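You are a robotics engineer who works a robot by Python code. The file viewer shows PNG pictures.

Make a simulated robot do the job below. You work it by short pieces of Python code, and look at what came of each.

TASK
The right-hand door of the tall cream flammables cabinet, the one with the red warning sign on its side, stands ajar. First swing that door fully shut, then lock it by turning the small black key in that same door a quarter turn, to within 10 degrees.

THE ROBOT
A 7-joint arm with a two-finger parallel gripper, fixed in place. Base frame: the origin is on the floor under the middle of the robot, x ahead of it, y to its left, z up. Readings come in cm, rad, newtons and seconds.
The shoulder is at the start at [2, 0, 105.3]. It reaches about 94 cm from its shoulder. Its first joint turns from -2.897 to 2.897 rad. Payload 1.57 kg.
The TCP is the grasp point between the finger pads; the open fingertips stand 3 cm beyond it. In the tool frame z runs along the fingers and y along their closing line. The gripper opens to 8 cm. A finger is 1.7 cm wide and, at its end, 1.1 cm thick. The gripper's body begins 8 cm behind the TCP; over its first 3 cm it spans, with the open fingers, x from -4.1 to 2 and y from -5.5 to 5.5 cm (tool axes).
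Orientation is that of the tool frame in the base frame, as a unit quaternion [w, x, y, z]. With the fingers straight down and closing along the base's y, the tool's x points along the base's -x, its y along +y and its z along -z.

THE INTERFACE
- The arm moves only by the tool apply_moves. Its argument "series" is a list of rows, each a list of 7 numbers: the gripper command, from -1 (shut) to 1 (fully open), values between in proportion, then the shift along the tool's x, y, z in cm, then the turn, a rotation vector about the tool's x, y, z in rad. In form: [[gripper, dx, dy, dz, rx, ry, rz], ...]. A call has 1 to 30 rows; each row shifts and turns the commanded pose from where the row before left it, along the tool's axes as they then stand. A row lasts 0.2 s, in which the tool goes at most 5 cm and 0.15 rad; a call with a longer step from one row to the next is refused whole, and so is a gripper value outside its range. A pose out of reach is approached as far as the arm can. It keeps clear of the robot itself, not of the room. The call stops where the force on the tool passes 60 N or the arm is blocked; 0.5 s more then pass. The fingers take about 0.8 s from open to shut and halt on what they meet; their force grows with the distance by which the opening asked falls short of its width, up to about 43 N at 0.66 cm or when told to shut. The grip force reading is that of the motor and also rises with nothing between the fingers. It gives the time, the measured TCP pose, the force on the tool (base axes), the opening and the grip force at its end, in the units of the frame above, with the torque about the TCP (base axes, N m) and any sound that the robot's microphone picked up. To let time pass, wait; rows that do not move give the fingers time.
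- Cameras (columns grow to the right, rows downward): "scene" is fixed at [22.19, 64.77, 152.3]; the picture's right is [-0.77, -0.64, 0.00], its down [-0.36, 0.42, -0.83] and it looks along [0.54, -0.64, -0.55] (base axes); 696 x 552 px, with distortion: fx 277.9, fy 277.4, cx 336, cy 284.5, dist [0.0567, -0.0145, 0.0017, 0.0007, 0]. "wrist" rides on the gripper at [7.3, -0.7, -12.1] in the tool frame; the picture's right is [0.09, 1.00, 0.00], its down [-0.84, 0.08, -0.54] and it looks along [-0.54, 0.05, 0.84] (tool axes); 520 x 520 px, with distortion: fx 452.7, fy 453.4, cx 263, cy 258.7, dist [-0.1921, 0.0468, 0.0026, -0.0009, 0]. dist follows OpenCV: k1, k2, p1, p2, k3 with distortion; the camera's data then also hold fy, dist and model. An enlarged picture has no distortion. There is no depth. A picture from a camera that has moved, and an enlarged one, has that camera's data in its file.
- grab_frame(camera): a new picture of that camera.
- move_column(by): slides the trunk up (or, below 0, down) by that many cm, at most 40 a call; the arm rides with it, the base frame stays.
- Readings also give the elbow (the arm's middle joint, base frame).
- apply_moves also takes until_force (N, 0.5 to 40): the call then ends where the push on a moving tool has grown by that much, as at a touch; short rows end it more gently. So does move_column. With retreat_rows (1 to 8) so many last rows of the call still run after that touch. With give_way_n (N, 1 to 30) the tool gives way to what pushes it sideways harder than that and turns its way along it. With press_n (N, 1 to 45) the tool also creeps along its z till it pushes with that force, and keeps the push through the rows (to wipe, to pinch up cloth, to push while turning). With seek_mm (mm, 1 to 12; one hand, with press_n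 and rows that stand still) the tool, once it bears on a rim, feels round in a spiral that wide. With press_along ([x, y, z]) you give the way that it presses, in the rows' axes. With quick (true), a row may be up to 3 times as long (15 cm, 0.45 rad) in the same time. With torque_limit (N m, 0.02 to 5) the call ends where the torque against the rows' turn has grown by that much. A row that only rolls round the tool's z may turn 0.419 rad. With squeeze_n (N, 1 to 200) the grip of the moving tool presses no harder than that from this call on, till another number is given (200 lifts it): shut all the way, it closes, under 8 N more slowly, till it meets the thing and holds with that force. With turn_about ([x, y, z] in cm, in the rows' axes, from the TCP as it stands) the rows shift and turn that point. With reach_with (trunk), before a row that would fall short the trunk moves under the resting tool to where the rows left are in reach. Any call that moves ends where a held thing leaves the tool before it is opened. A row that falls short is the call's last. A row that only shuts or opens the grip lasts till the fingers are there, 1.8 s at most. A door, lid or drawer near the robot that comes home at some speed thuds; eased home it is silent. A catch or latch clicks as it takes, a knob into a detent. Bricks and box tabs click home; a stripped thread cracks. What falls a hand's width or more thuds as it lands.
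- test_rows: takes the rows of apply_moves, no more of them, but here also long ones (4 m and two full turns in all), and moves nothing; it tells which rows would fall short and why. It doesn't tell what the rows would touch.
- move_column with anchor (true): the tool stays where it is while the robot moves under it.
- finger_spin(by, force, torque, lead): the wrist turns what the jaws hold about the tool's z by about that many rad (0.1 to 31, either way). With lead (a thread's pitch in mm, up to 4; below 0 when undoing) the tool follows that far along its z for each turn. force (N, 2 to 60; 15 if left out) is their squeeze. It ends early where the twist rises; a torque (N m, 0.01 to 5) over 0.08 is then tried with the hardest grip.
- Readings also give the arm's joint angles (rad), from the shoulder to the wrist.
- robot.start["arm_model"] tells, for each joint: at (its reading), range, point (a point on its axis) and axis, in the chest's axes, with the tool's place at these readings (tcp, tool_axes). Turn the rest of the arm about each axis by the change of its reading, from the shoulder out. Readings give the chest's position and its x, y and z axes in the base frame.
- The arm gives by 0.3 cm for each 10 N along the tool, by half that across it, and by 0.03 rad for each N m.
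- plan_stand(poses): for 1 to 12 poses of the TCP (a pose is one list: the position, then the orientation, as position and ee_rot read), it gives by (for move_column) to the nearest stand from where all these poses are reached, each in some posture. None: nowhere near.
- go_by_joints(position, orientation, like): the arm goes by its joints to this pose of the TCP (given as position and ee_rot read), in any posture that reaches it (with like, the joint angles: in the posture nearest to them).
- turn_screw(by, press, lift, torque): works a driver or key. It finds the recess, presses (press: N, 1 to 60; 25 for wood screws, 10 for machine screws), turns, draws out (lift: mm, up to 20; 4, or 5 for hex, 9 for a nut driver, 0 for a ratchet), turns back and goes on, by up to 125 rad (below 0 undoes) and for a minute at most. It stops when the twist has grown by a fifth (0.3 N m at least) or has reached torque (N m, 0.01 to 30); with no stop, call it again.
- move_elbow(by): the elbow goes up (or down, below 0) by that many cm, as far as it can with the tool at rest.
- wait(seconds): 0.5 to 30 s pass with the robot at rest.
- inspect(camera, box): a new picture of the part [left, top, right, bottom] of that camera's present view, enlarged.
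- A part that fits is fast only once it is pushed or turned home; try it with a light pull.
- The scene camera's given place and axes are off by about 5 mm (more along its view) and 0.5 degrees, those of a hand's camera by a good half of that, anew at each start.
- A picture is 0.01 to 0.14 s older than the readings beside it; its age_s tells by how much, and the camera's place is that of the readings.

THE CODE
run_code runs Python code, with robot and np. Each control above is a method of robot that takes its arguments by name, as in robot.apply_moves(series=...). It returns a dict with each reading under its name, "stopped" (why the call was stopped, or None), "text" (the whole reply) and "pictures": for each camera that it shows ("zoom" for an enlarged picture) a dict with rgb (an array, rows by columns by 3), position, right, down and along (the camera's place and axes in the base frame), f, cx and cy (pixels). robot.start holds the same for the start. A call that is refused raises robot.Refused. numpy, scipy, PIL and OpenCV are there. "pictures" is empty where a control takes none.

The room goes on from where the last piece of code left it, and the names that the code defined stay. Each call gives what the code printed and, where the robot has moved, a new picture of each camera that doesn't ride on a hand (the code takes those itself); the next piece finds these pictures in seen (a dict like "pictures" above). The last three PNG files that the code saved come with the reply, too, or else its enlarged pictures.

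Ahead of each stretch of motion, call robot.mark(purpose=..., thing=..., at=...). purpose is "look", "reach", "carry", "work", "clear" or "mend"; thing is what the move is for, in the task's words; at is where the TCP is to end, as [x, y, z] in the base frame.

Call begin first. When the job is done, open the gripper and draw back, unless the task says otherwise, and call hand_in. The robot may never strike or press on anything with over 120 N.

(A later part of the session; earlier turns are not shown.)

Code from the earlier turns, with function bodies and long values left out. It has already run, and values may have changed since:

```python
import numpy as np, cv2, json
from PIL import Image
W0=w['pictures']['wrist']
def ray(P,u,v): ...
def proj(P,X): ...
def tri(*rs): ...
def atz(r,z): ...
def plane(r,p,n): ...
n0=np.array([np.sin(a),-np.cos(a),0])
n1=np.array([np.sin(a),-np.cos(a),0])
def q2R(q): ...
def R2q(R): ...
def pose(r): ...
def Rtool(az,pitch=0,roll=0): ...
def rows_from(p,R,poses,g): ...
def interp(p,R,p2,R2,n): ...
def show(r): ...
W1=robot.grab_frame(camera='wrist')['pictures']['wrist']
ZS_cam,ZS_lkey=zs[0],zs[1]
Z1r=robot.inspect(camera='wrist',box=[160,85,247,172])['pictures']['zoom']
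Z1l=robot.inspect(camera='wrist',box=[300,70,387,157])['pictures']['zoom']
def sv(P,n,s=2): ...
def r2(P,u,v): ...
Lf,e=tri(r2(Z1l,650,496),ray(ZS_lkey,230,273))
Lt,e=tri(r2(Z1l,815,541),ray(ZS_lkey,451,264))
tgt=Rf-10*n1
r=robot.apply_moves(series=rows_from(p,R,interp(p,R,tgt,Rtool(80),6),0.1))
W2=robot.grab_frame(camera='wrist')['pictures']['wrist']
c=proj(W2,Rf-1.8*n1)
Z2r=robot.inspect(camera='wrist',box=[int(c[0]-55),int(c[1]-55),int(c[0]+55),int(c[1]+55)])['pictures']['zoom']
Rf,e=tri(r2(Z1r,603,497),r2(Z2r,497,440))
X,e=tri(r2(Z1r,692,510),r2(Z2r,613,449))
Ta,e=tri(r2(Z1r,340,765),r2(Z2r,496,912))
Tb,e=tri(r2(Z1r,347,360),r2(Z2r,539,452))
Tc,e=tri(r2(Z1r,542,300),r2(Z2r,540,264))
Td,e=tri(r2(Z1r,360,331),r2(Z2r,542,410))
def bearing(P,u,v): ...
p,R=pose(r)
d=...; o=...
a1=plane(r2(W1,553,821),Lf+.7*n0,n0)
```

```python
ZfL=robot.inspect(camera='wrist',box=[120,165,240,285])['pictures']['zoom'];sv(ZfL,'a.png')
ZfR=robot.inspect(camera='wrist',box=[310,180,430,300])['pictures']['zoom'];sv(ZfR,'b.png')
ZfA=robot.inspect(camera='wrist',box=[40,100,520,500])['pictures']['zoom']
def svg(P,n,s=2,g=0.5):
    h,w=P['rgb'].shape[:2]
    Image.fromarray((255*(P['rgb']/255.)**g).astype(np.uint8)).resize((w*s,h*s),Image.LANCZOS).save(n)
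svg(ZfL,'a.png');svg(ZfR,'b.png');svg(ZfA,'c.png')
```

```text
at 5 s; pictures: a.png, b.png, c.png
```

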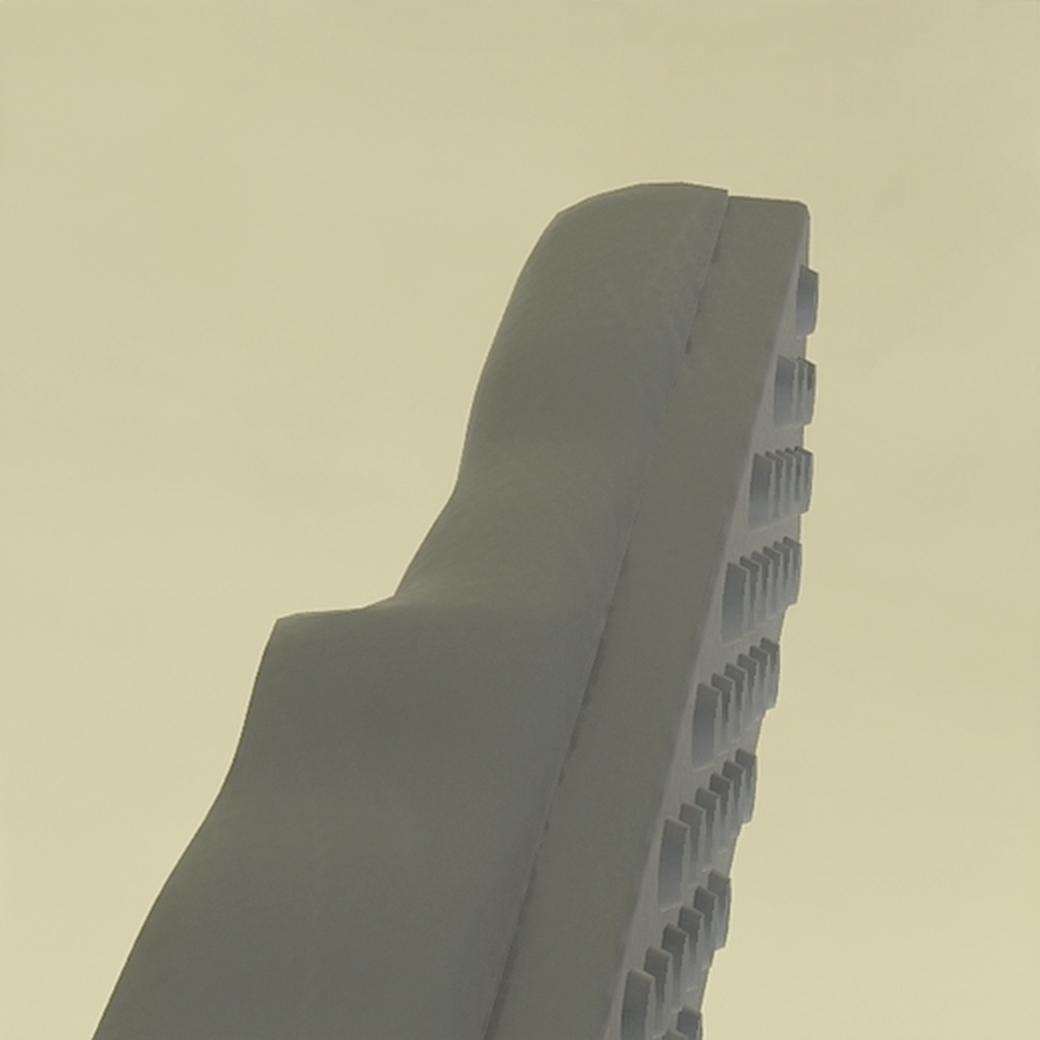

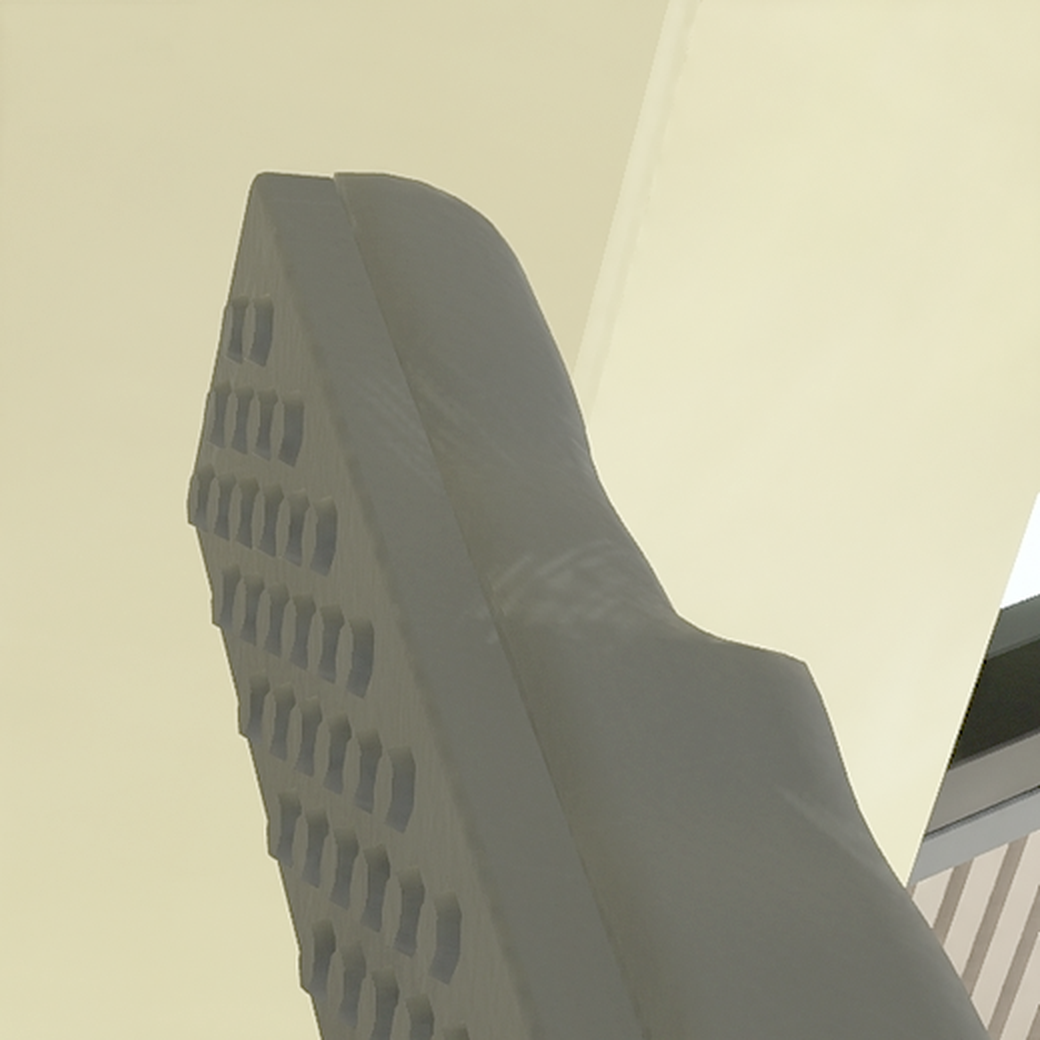

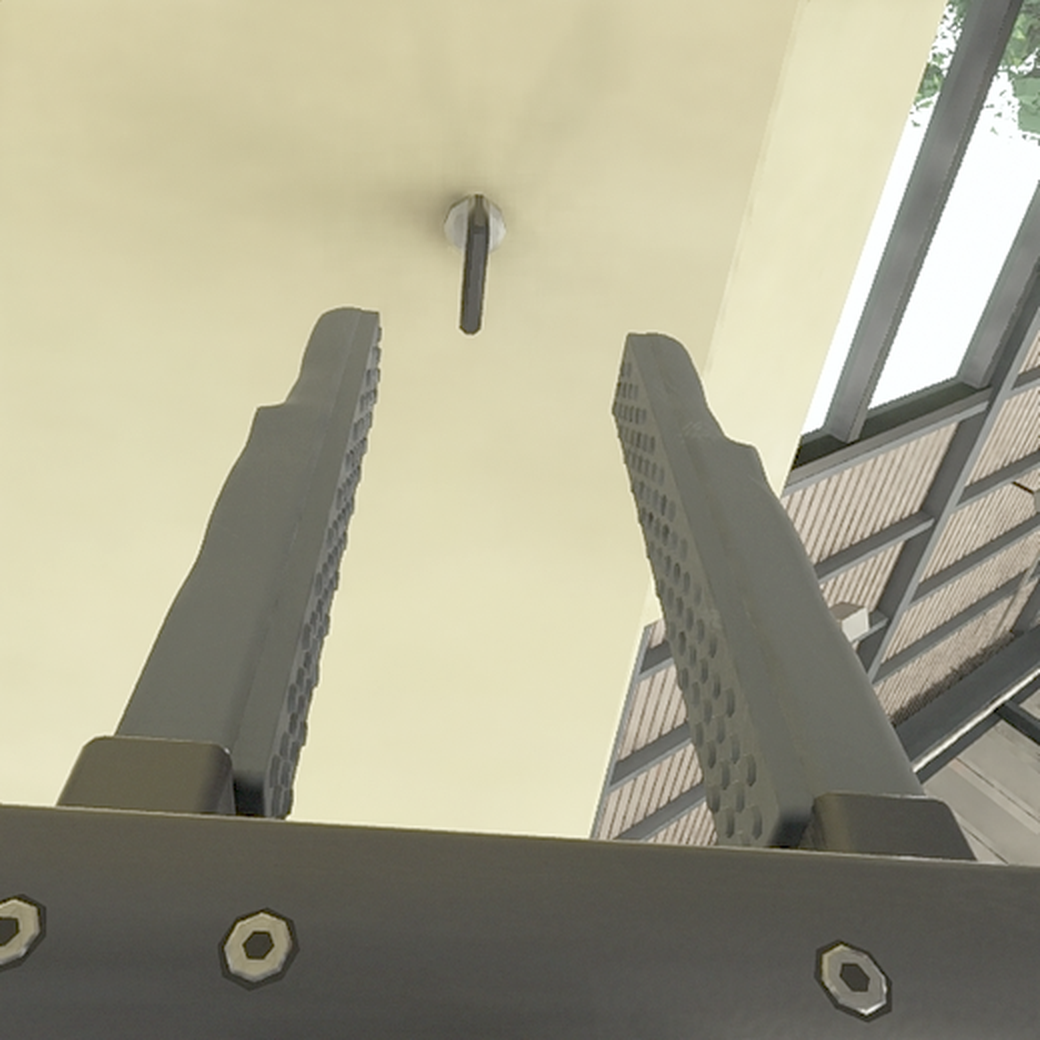

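```python
def tl(rr,p,R): return R.inv().apply(rr[0]-p),R.inv().apply(rr[1])
for P,uv in [(ZfL,(808,202)),(ZfR,(255,171)),(ZfR,(194,520))]:
    o,d=tl(r2(P,*uv),p,R);print(o,o+d*(3-o[2])/d[2], o+d*(0.85-o[0])/d[0])
for P,uv in [(ZfL,(612,1030)),(ZfR,(530,1030)),(ZfA,(264,805)),(ZfA,(778,835))]:
    o,d=tl(r2(P,*uv),p,R);print(o+d*(0.55-o[0])/d[0])
for uv in [(162.5,182.5),(388.5,202.5)]:
    o,d=tl(ray(W0,*uv),*pose(robot.start));print(o+d*(3-o[2])/d[2])
# hinge: rotation centre taking the ajar lock to its closed place
def uv_(az): a=np.radians(az);return np.array([-np.sin(a),np.cos(a),0]),np.array([np.cos(a),np.sin(a),0])
u0,n0=uv_(45.9);u1,n1=uv_(80.8)
for rad in (32.5,33,33.5):
    Hc=Rf+1.6*n1-rad*u1
    Rc=Hc+rad*u0-1.6*n0
    print(rad,Hc,Rc,'off plane',(Rc-Lf)@n0,'key spacing',(Lf-Rc)@u0)
```

```text
[  7.363  -0.718 -12.18 ] [ 0.571 -1.907  3.   ] [ 0.85  -1.858  2.376]
[  7.363  -0.718 -12.18 ] [0.565 2.805 3.   ] [0.85  2.657 2.363]
[  7.363  -0.718 -12.18 ] [-1.232  2.85   3.   ] [ 0.85   1.985 -0.678]
[ 0.55  -1.936 -3.025]
[ 0.55   2.749 -3.139]
[ 0.55  -1.945 -7.479]
[ 0.55   2.606 -7.5  ]
[ 0.587 -3.846  3.   ]
[0.569 4.557 3.   ]
32.5 [103.788  12.424 122.607] [ 79.335  33.893 122.607] off plane -0.2832808344022426 key spacing 14.178126754221026
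33 [104.281  12.344 122.607] [ 79.47   34.161 122.607] off plane 0.002792102320523226 key spacing 14.088202692157914
33.5 [104.775  12.265 122.607] [ 79.604  34.429 122.607] off plane 0.28886503904327837 key spacing 13.998278630094791
at 5 s; pictures: none, as the robot has not moved
```

```python
CO=np.array([0.33,-0.42,0])
Rft=Rf+R.apply(CO)
rad=33-0.42
Hc=Rft+1.6*n1-rad*u1
def door_pose(az,back):
    u,n=uv_(az);return (Hc+rad*u-(1.6+back)*n,Rtool(az))
ps=[door_pose(80.8,b) for b in (8,5.7,4,3,2.35)]
azs=80.8-np.cumsum([1.0,1.4]+[1.8]*13+[1.5,1.3,1.1,0.9,0.7])
ps+=[door_pose(a,2.35) for a in azs]
print(azs[-1],ps[-1][0])
rows=rows_from(p,R,ps,0.1)
t=robot.test_rows(series=rows);print(t['text'])
if 'every row' in t['text']:
    robot.mark(purpose='work',thing='right-hand door of the flammables cabinet',at=list(map(float,door_pose(45.9,2.35)[0])))
    r=robot.apply_moves(series=rows);show(r)
    W3=robot.grab_frame(camera='wrist')['pictures']['wrist'];sv(W3,'w3.png')
```

```text
49.49999999999999 [ 76.94   30.495 122.276]
every row is in reach
t: 10.5
position: [77.11, 30.4, 122.32]
ee_rot: [0.644, -0.295, 0.641, 0.295]
wrist_force: [0.4, -0.7, 0.2]
torque: [0.01, 0.0, 0.0]
gripper_width: 4.41
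grip_force: 0.1
joint angles: [0.005, 0.792, 0.422, 1.107, 1.749, 0.545, -2.122]
elbow: [29.72, 1.4, 128.0]
joints allow a turn about the tool's z of: [5.061, -0.873]
trunk travel left (down, up): [-6.8, 4.7]
chest position: [0.04, -0.04, 105.3]
chest axes: [[1.0, 0.0, 0.0], [0.0, 1.0, -0.0001], [0.0, 0.0001, 1.0]]
at 10 s; pictures: scene, w3.png
```

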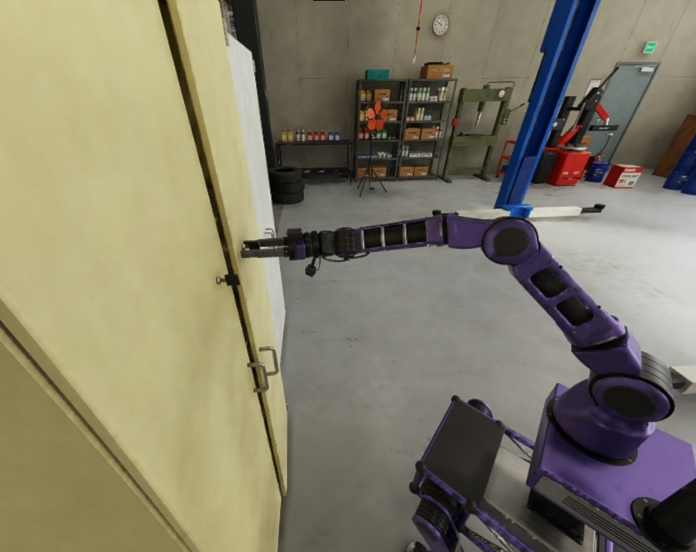

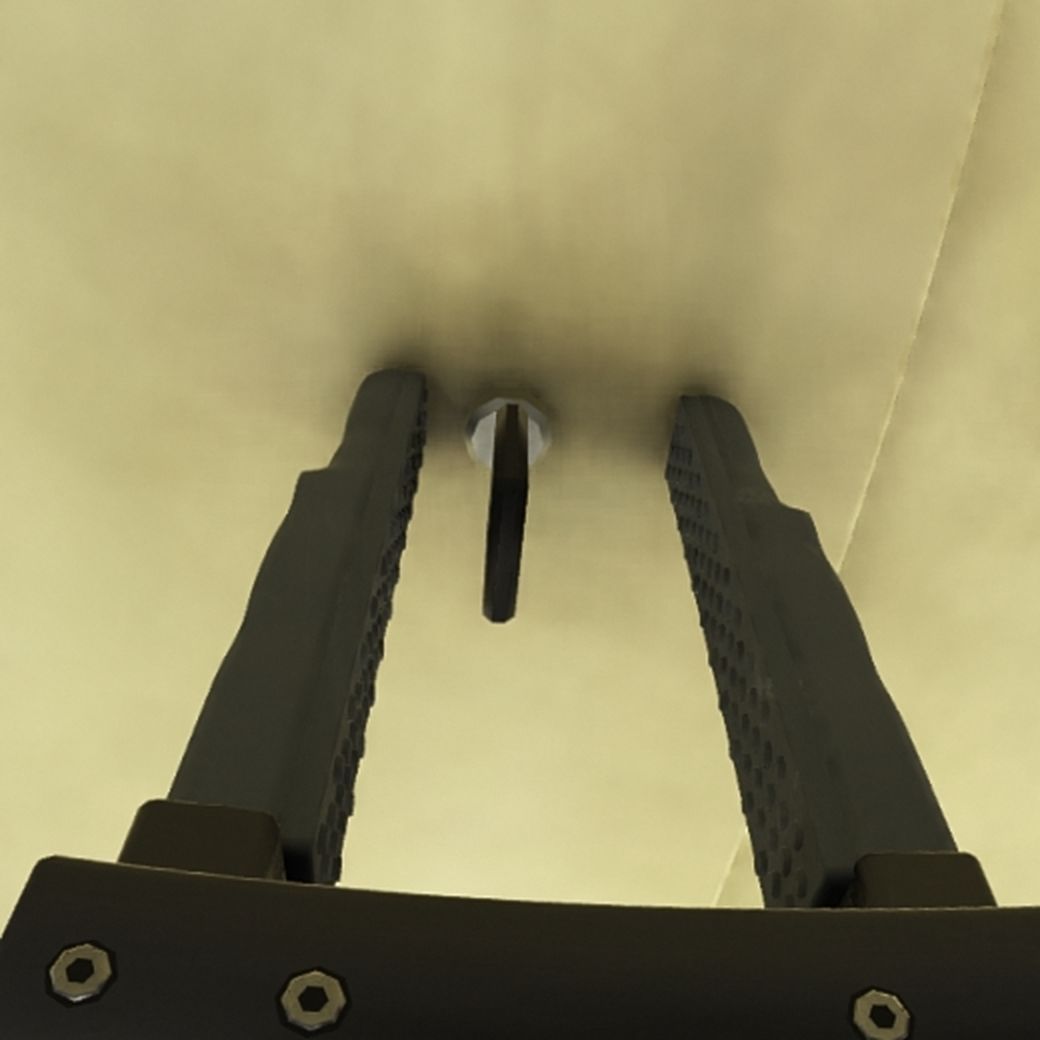

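```python
p,R=pose(r)
o,d=tl(r2(W3,508,437),p,R);k=o+d*(2.35-o[2])/d[2]+CO;print('key face in tool',k)
kw=p+R.apply(k);rad_now=(kw-Hc)@uv_(49.5)[0];print(rad_now,(p-Hc)@uv_(49.5)[0])
rad0=(p-Hc)@uv_(49.5)[0]
ps=[]
for i,a in enumerate(np.linspace(49.5,45.9,10)[1:]):
    rad=rad0+(rad_now-rad0)*min(1,(i+1)/7)
    ps.append(door_pose(a,2.35))
ps+=[door_pose(45.9,2.35-0.15*i) for i in range(1,12)]
r=robot.apply_moves(series=rows_from(p,R,ps,0.1),until_force=10);show(r)
W4=robot.grab_frame(camera='wrist')['pictures']['wrist'];sv(W4,'w4.png')
z=robot.inspect(camera='scene',box=[170,200,330,410])['pictures']['zoom'];sv(z,'a.png')
p,R=pose(r);print('tips beyond left lock face',(p+3*n0-Lf)@n0)
```

```text
key face in tool [ 0.16  -0.874  2.35 ]
31.507941110893125 32.38913199557629
t: 13.6
position: [79.09, 31.51, 122.45]
ee_rot: [0.65, -0.276, 0.652, 0.275]
wrist_force: [-3.4, -1.1, -1.3]
torque: [0.0, 0.0, -0.09]
gripper_width: 4.41
grip_force: 0.1
joint angles: [-0.047, 0.838, 0.408, 1.014, 1.744, 0.454, -2.1]
elbow: [30.77, 2.81, 126.95]
joints allow a turn about the tool's z of: [5.061, -0.873]
trunk travel left (down, up): [-6.8, 4.7]
chest position: [0.01, -0.06, 105.3]
chest axes: [[1.0, 0.0, 0.0003], [0.0, 1.0, 0.0002], [-0.0003, -0.0002, 1.0]]
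heard: click
stopped in row 13: the force on the tool changed by as much as was asked; the commanded pose now lies on the row's line, as far along as the tool got
tips beyond left lock face 0.835000458208743
at 14 s; pictures: scene, w4.png, a.png
```

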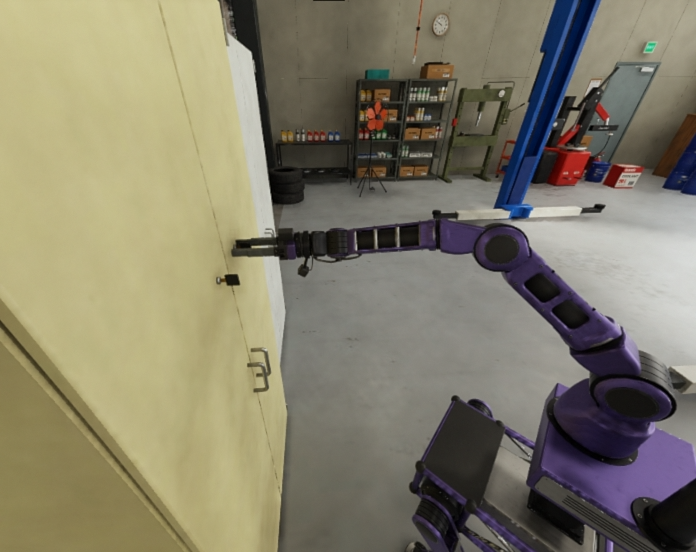

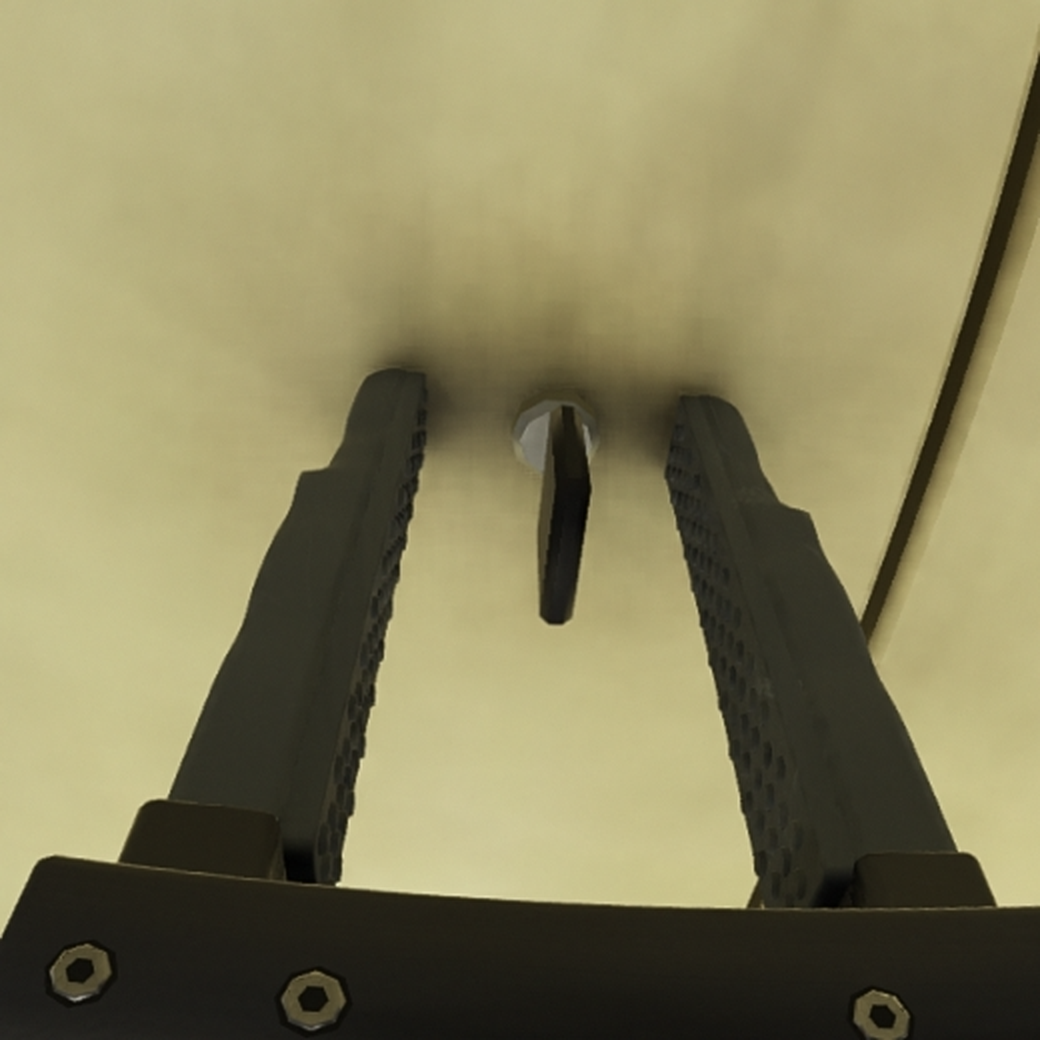

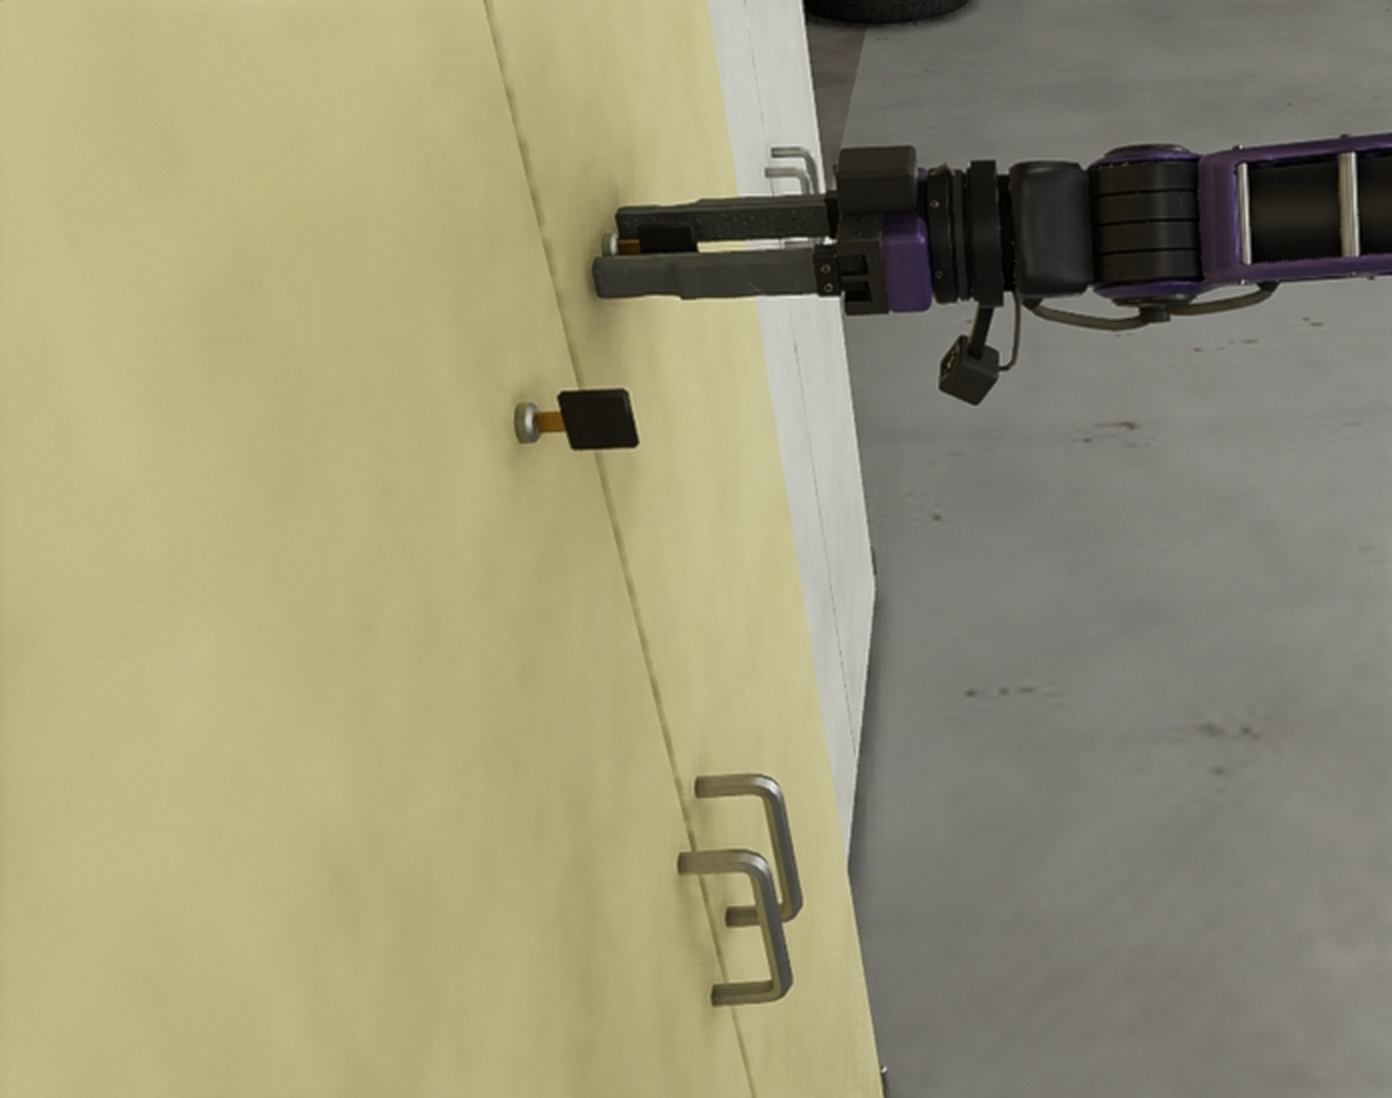

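```python
Z4=robot.inspect(camera='wrist',box=[195,165,355,325])['pictures']['zoom'];svg(Z4,'a.png',g=0.6)
ZS4=robot.inspect(camera='scene',box=[220,222,280,270])['pictures']['zoom'];svg(ZS4,'b.png',g=0.6)
for sg in (1,-1):
    print(robot.test_rows(series=[[0,0,0,-1.3,0,0,0]]+[[0,0,0,0,0,0,sg*0.14]]*12)['text'])
```

```text
every row is in reach
every row is in reach
at 14 s; pictures: scene, a.png, b.png
```

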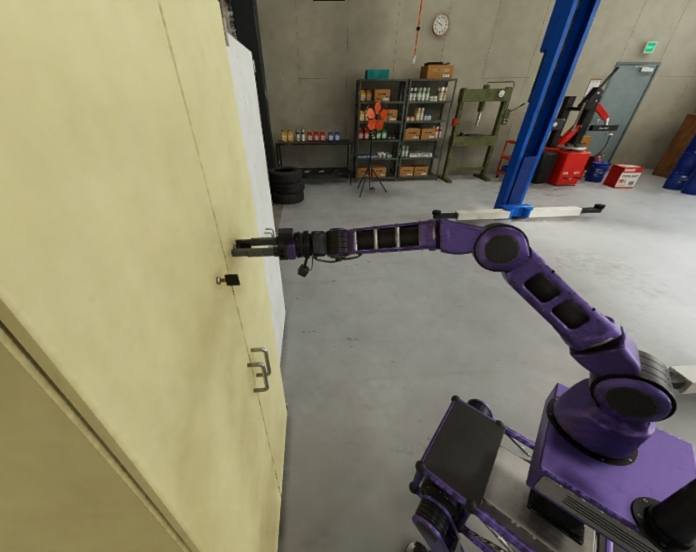

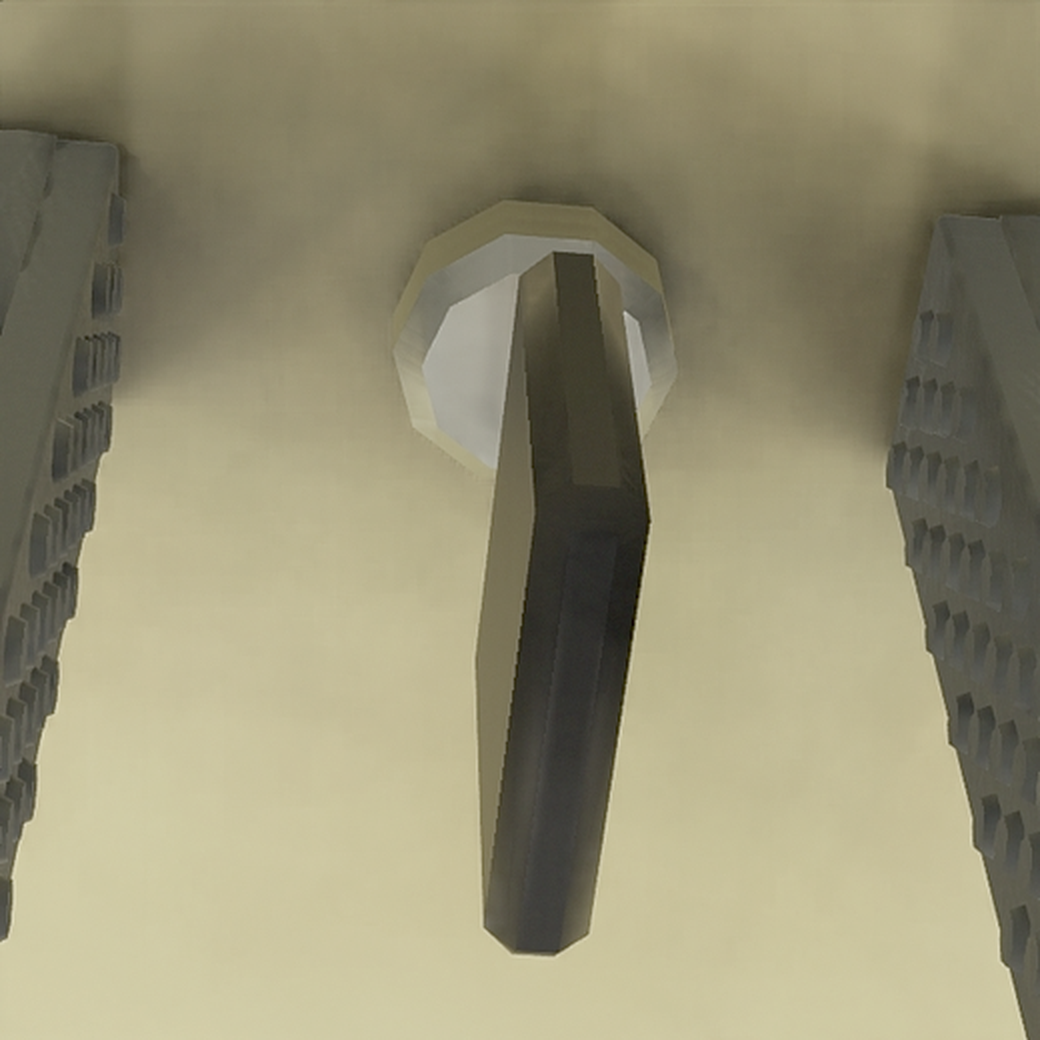

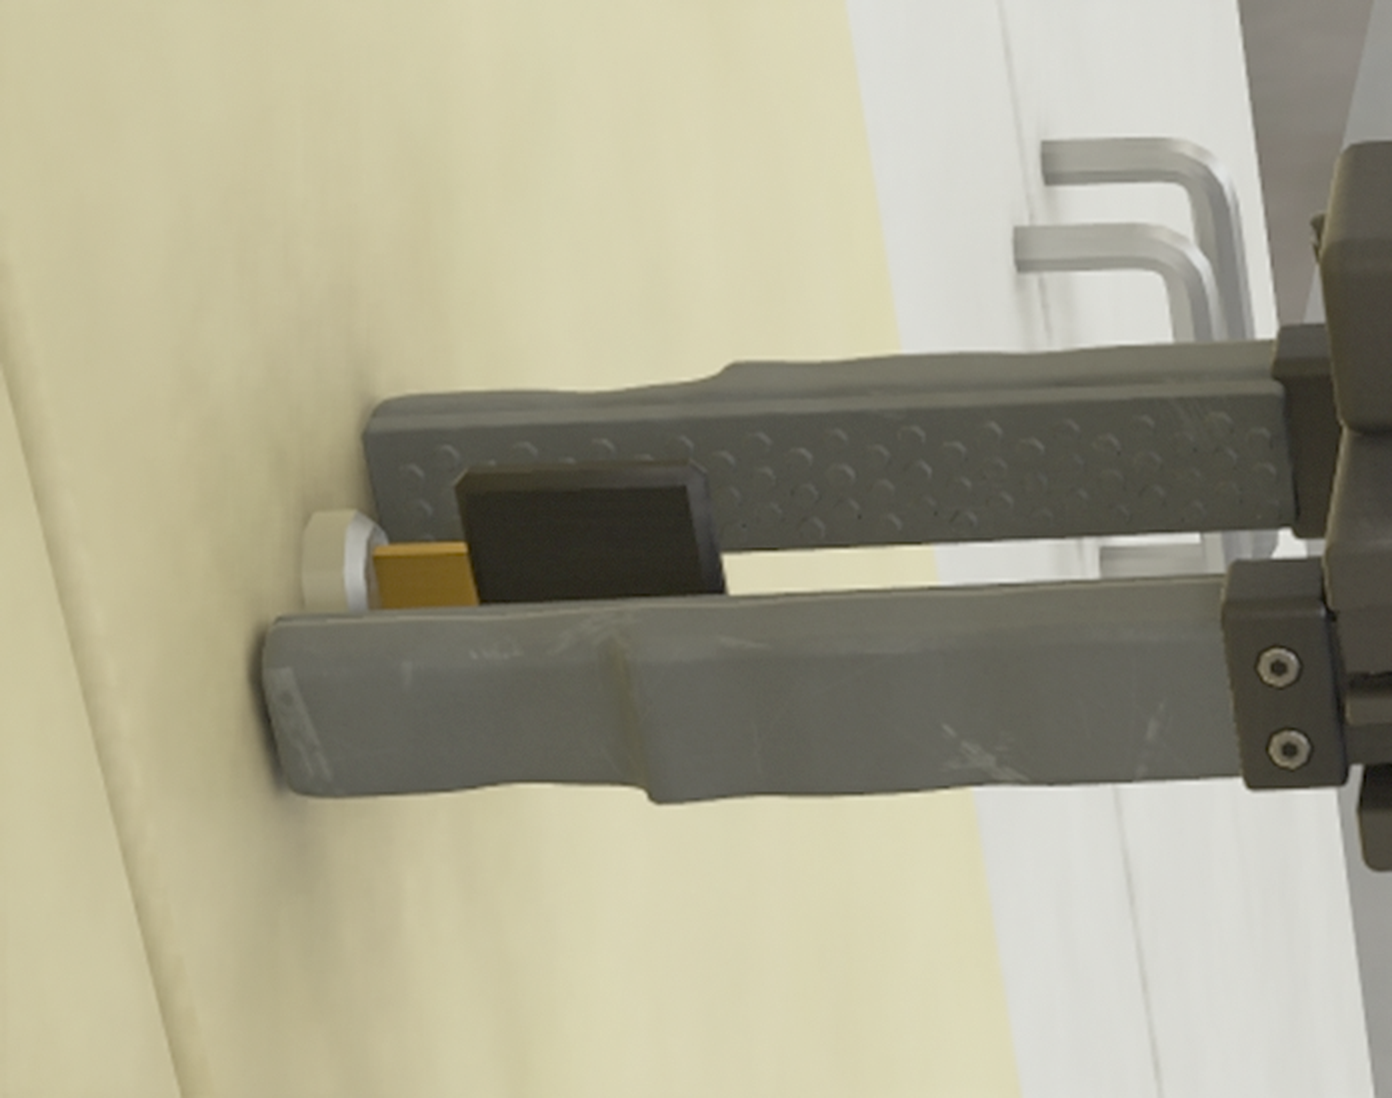

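```python
p,R=pose(r)
pk=p+R.apply([-0.06,0.05,-1.3])
robot.mark(purpose='reach',thing='small black key in the right-hand door',at=list(map(float,pk)))
ps=interp(p,R,pk,Rtool(45.9),2)
rows=rows_from(p,R,ps,[-0.1,-0.4])+[[-1,0,0,0,0,0,0]]
r=robot.apply_moves(series=rows,squeeze_n=30);show(r)
Z5=robot.inspect(camera='wrist',box=[175,125,375,325])['pictures']['zoom'];svg(Z5,'a.png',g=0.6)
ZS5=robot.inspect(camera='scene',box=[220,222,280,270])['pictures']['zoom'];svg(ZS5,'b.png',s=1,g=0.6)
print(pk)
```

```text
t: 15.7
position: [78.22, 30.76, 122.52]
ee_rot: [0.655, -0.271, 0.651, 0.272]
wrist_force: [-2.6, 0.1, -0.1]
torque: [-0.18, 0.22, -0.34]
gripper_width: 0.5
grip_force: 26.1
joint angles: [-0.016, 0.798, 0.433, 1.094, 1.843, 0.457, -2.208]
elbow: [30.24, 1.83, 127.8]
joints allow a turn about the tool's z of: [5.236, -0.873]
trunk travel left (down, up): [-6.8, 4.7]
chest position: [0.03, -0.04, 105.3]
chest axes: [[1.0, 0.0, 0.0001], [0.0, 1.0, -0.0001], [-0.0001, 0.0001, 1.0]]
[ 78.149  30.612 122.514]
at 16 s; pictures: scene, a.png, b.png
```

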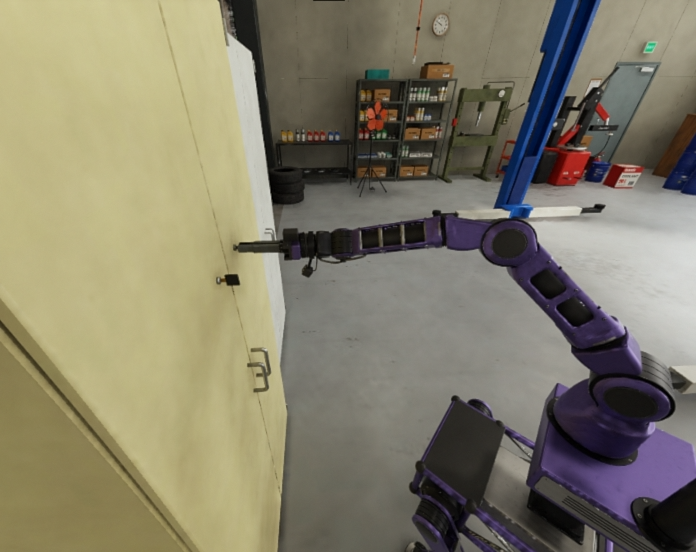

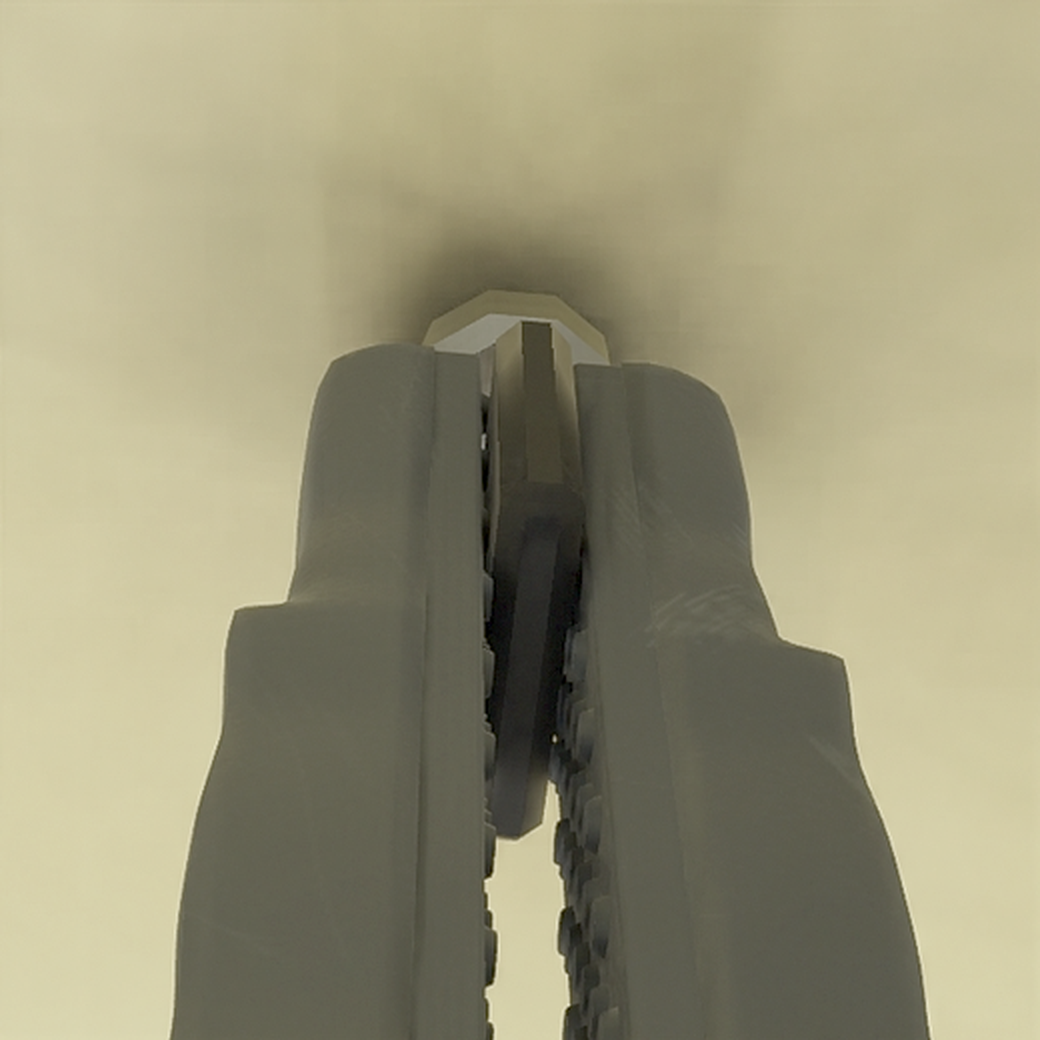

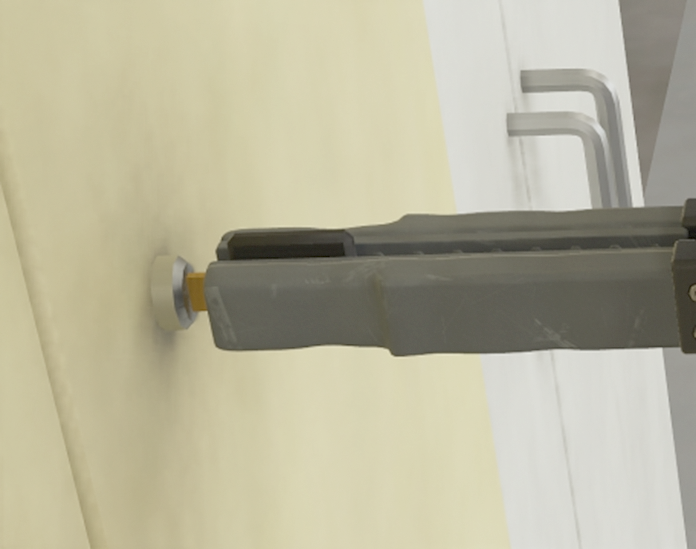

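```python
robot.mark(purpose='work',thing='small black key in the right-hand door',at=list(map(float,pk)))
ps=[(pk,Rtool(45.9-0.8*min(1,(i+1)/2),0,a)) for i,a in enumerate([1.5,3.5,5.5,8,11])]
r=robot.apply_moves(series=rows_from(pk,Rtool(45.9),ps,-1),torque_limit=0.25);show(r)
def rep(r):
    p,R=pose(r);print('rot vs upright',np.degrees((Rtool(45.1).inv()*R).as_rotvec()),'tool torque',R.inv().apply(r['torque']),'tool force',R.inv().apply(r['wrist_force']))
rep(r)
Z6=robot.inspect(camera='wrist',box=[175,125,375,325])['pictures']['zoom'];svg(Z6,'a.png',s=1,g=0.6)
```

```text
t: 17.4
position: [77.99, 30.64, 122.43]
ee_rot: [0.626, -0.206, 0.675, 0.333]
wrist_force: [0.0, 1.1, 3.5]
torque: [-0.16, 0.16, 0.07]
gripper_width: 0.5
grip_force: 26.1
joint angles: [-0.002, 0.801, 0.461, 1.1, 1.834, 0.447, -2.025]
elbow: [30.23, 1.76, 128.09]
joints allow a turn about the tool's z of: [5.061, -1.047]
trunk travel left (down, up): [-6.8, 4.7]
chest position: [0.03, -0.05, 105.3]
chest axes: [[1.0, 0.0, 0.0001], [0.0, 1.0, 0.0], [-0.0001, 0.0, 1.0]]
rot vs upright [ 0.092 -0.28  11.039] tool torque [-0.025  0.235  0.   ] tool force [-3.283  1.433  0.794]
at 17 s; pictures: scene, a.png
```

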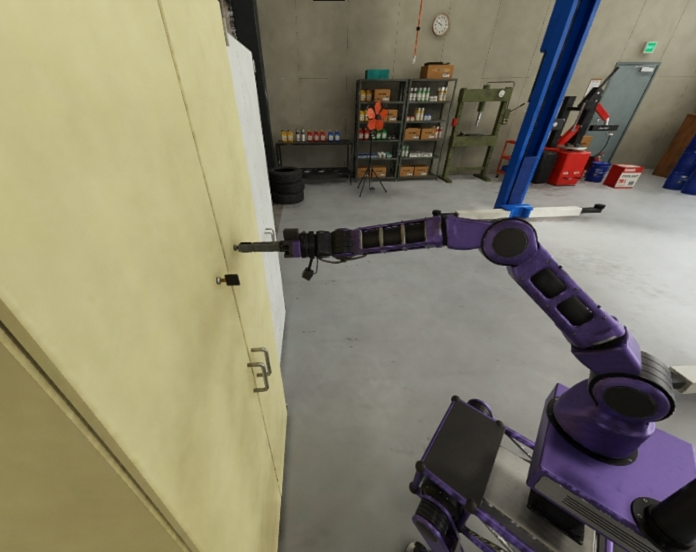

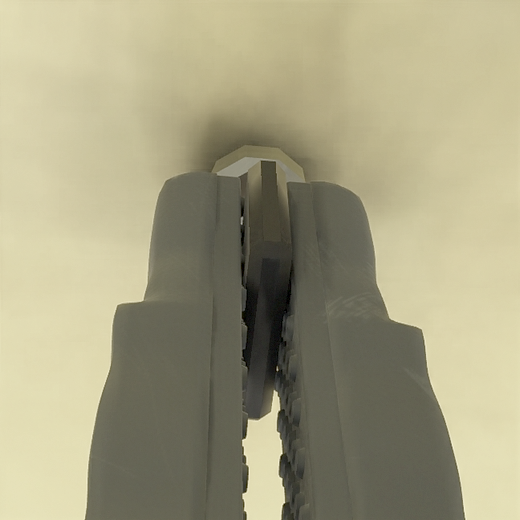

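```python
angs=[15,21,28,35,42,49,56,63,70,76,81,85,88,90]
ps=[(pk,Rtool(45.1,0,a)) for a in angs]
r=robot.apply_moves(series=rows_from(pk,Rtool(45.1,0,11),ps,-1),torque_limit=0.3);show(r);rep(r)
Z7=robot.inspect(camera='wrist',box=[175,125,375,325])['pictures']['zoom'];svg(Z7,'a.png',s=1,g=0.6)
z=robot.inspect(camera='scene',box=[200,210,330,310])['pictures']['zoom'];sv(z,'b.png',1)
```

```text
t: 20.5
position: [78.0, 30.64, 122.42]
ee_rot: [0.272, 0.271, 0.653, 0.653]
wrist_force: [0.5, 0.9, 1.8]
torque: [-0.19, 0.1, 0.01]
gripper_width: 0.5
grip_force: 25.5
joint angles: [0.087, 0.838, 0.646, 1.1, 1.747, 0.365, -0.686]
elbow: [31.09, -0.33, 127.03]
joints allow a turn about the tool's z of: [3.665, -2.443]
trunk travel left (down, up): [-6.8, 4.7]
chest position: [0.04, -0.05, 105.3]
chest axes: [[1.0, 0.0, 0.0], [0.0, 1.0, 0.0], [0.0, 0.0, 1.0]]
heard: click
rot vs upright [ 0.174 -0.223 89.925] tool torque [ 0.205  0.01  -0.064] tool force [0.283 1.8   0.99 ]
at 21 s; pictures: scene, a.png, b.png
```

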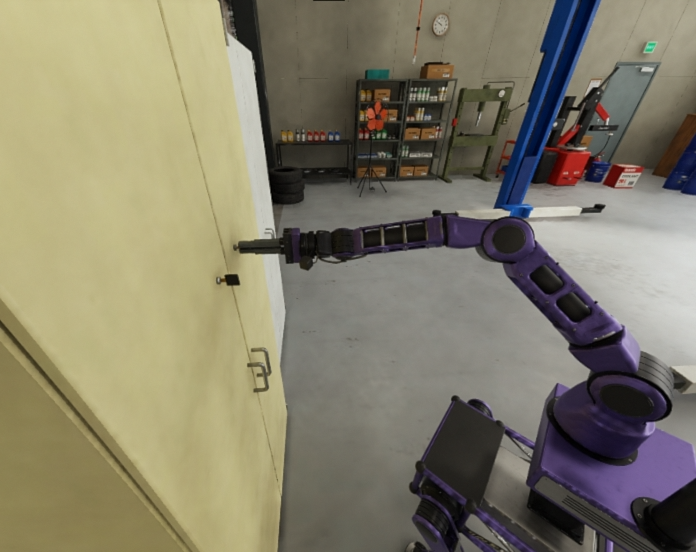

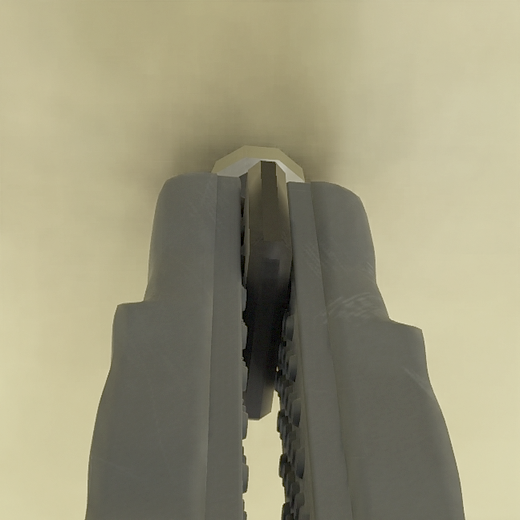

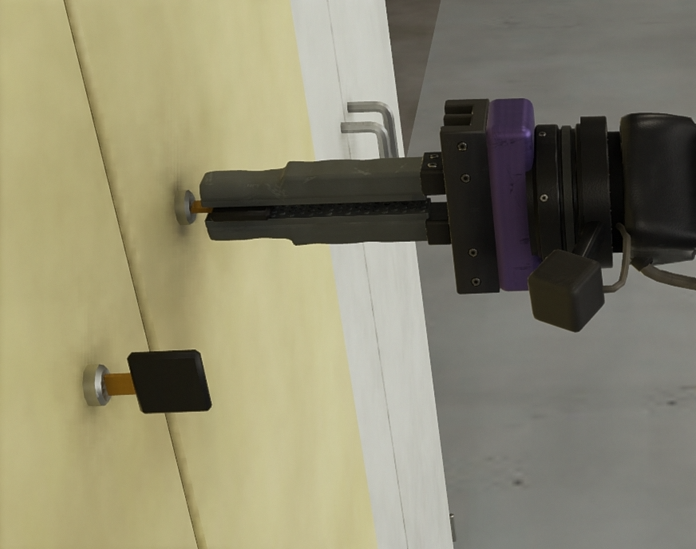

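```python
rows=[[-0.4,0,0,0,0,0,0],[0,0,0,-1.5,0,0,0],[0.4,0,0,-3,0,0,0],[0.8,0,0,-4,0,0,0],[1,0,0,-4,0,0,0],[1,0,0,-3,0,0,0],[1,0,0,-1.5,0,0,0]]
t=robot.test_rows(series=rows);print(t['text'])
if 'every row' in t['text']:
    robot.mark(purpose='clear',thing='small black key in the right-hand door',at=list(map(float,pk-17*uv_(45.1)[1])))
    r=robot.apply_moves(series=rows);show(r);rep(r)
    W8=robot.grab_frame(camera='wrist')['pictures']['wrist'];sv(W8,'w8.png',1)
    c=proj(W8,pk+2*n0)
    Z8=robot.inspect(camera='wrist',box=[int(c[0]-44),int(c[1]-44),int(c[0]+44),int(c[1]+44)])['pictures']['zoom'];sv(Z8,'a.png')
    z=robot.inspect(camera='scene',box=[170,200,330,410])['pictures']['zoom'];sv(z,'b.png',2)
```

```text
every row is in reach
t: 22.7
position: [66.03, 18.58, 122.42]
ee_rot: [0.27, 0.271, 0.653, 0.654]
wrist_force: [0.4, -0.6, -0.4]
torque: [-0.03, -0.01, -0.03]
gripper_width: 8.03
grip_force: 0.1
joint angles: [0.466, 0.445, 0.67, 1.747, 2.021, 0.684, -0.89]
elbow: [19.06, -6.19, 136.79]
joints allow a turn about the tool's z of: [5.236, -2.269]
trunk travel left (down, up): [-6.8, 4.7]
chest position: [0.04, -0.05, 105.3]
chest axes: [[1.0, 0.0, 0.0], [0.0, 1.0, 0.0], [0.0, 0.0, 1.0]]
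rot vs upright [ 0.022 -0.091 90.106] tool torque [ 0.014 -0.03  -0.028] tool force [-0.708 -0.399 -0.142]
at 23 s; pictures: scene, w8.png, a.png, b.png
```

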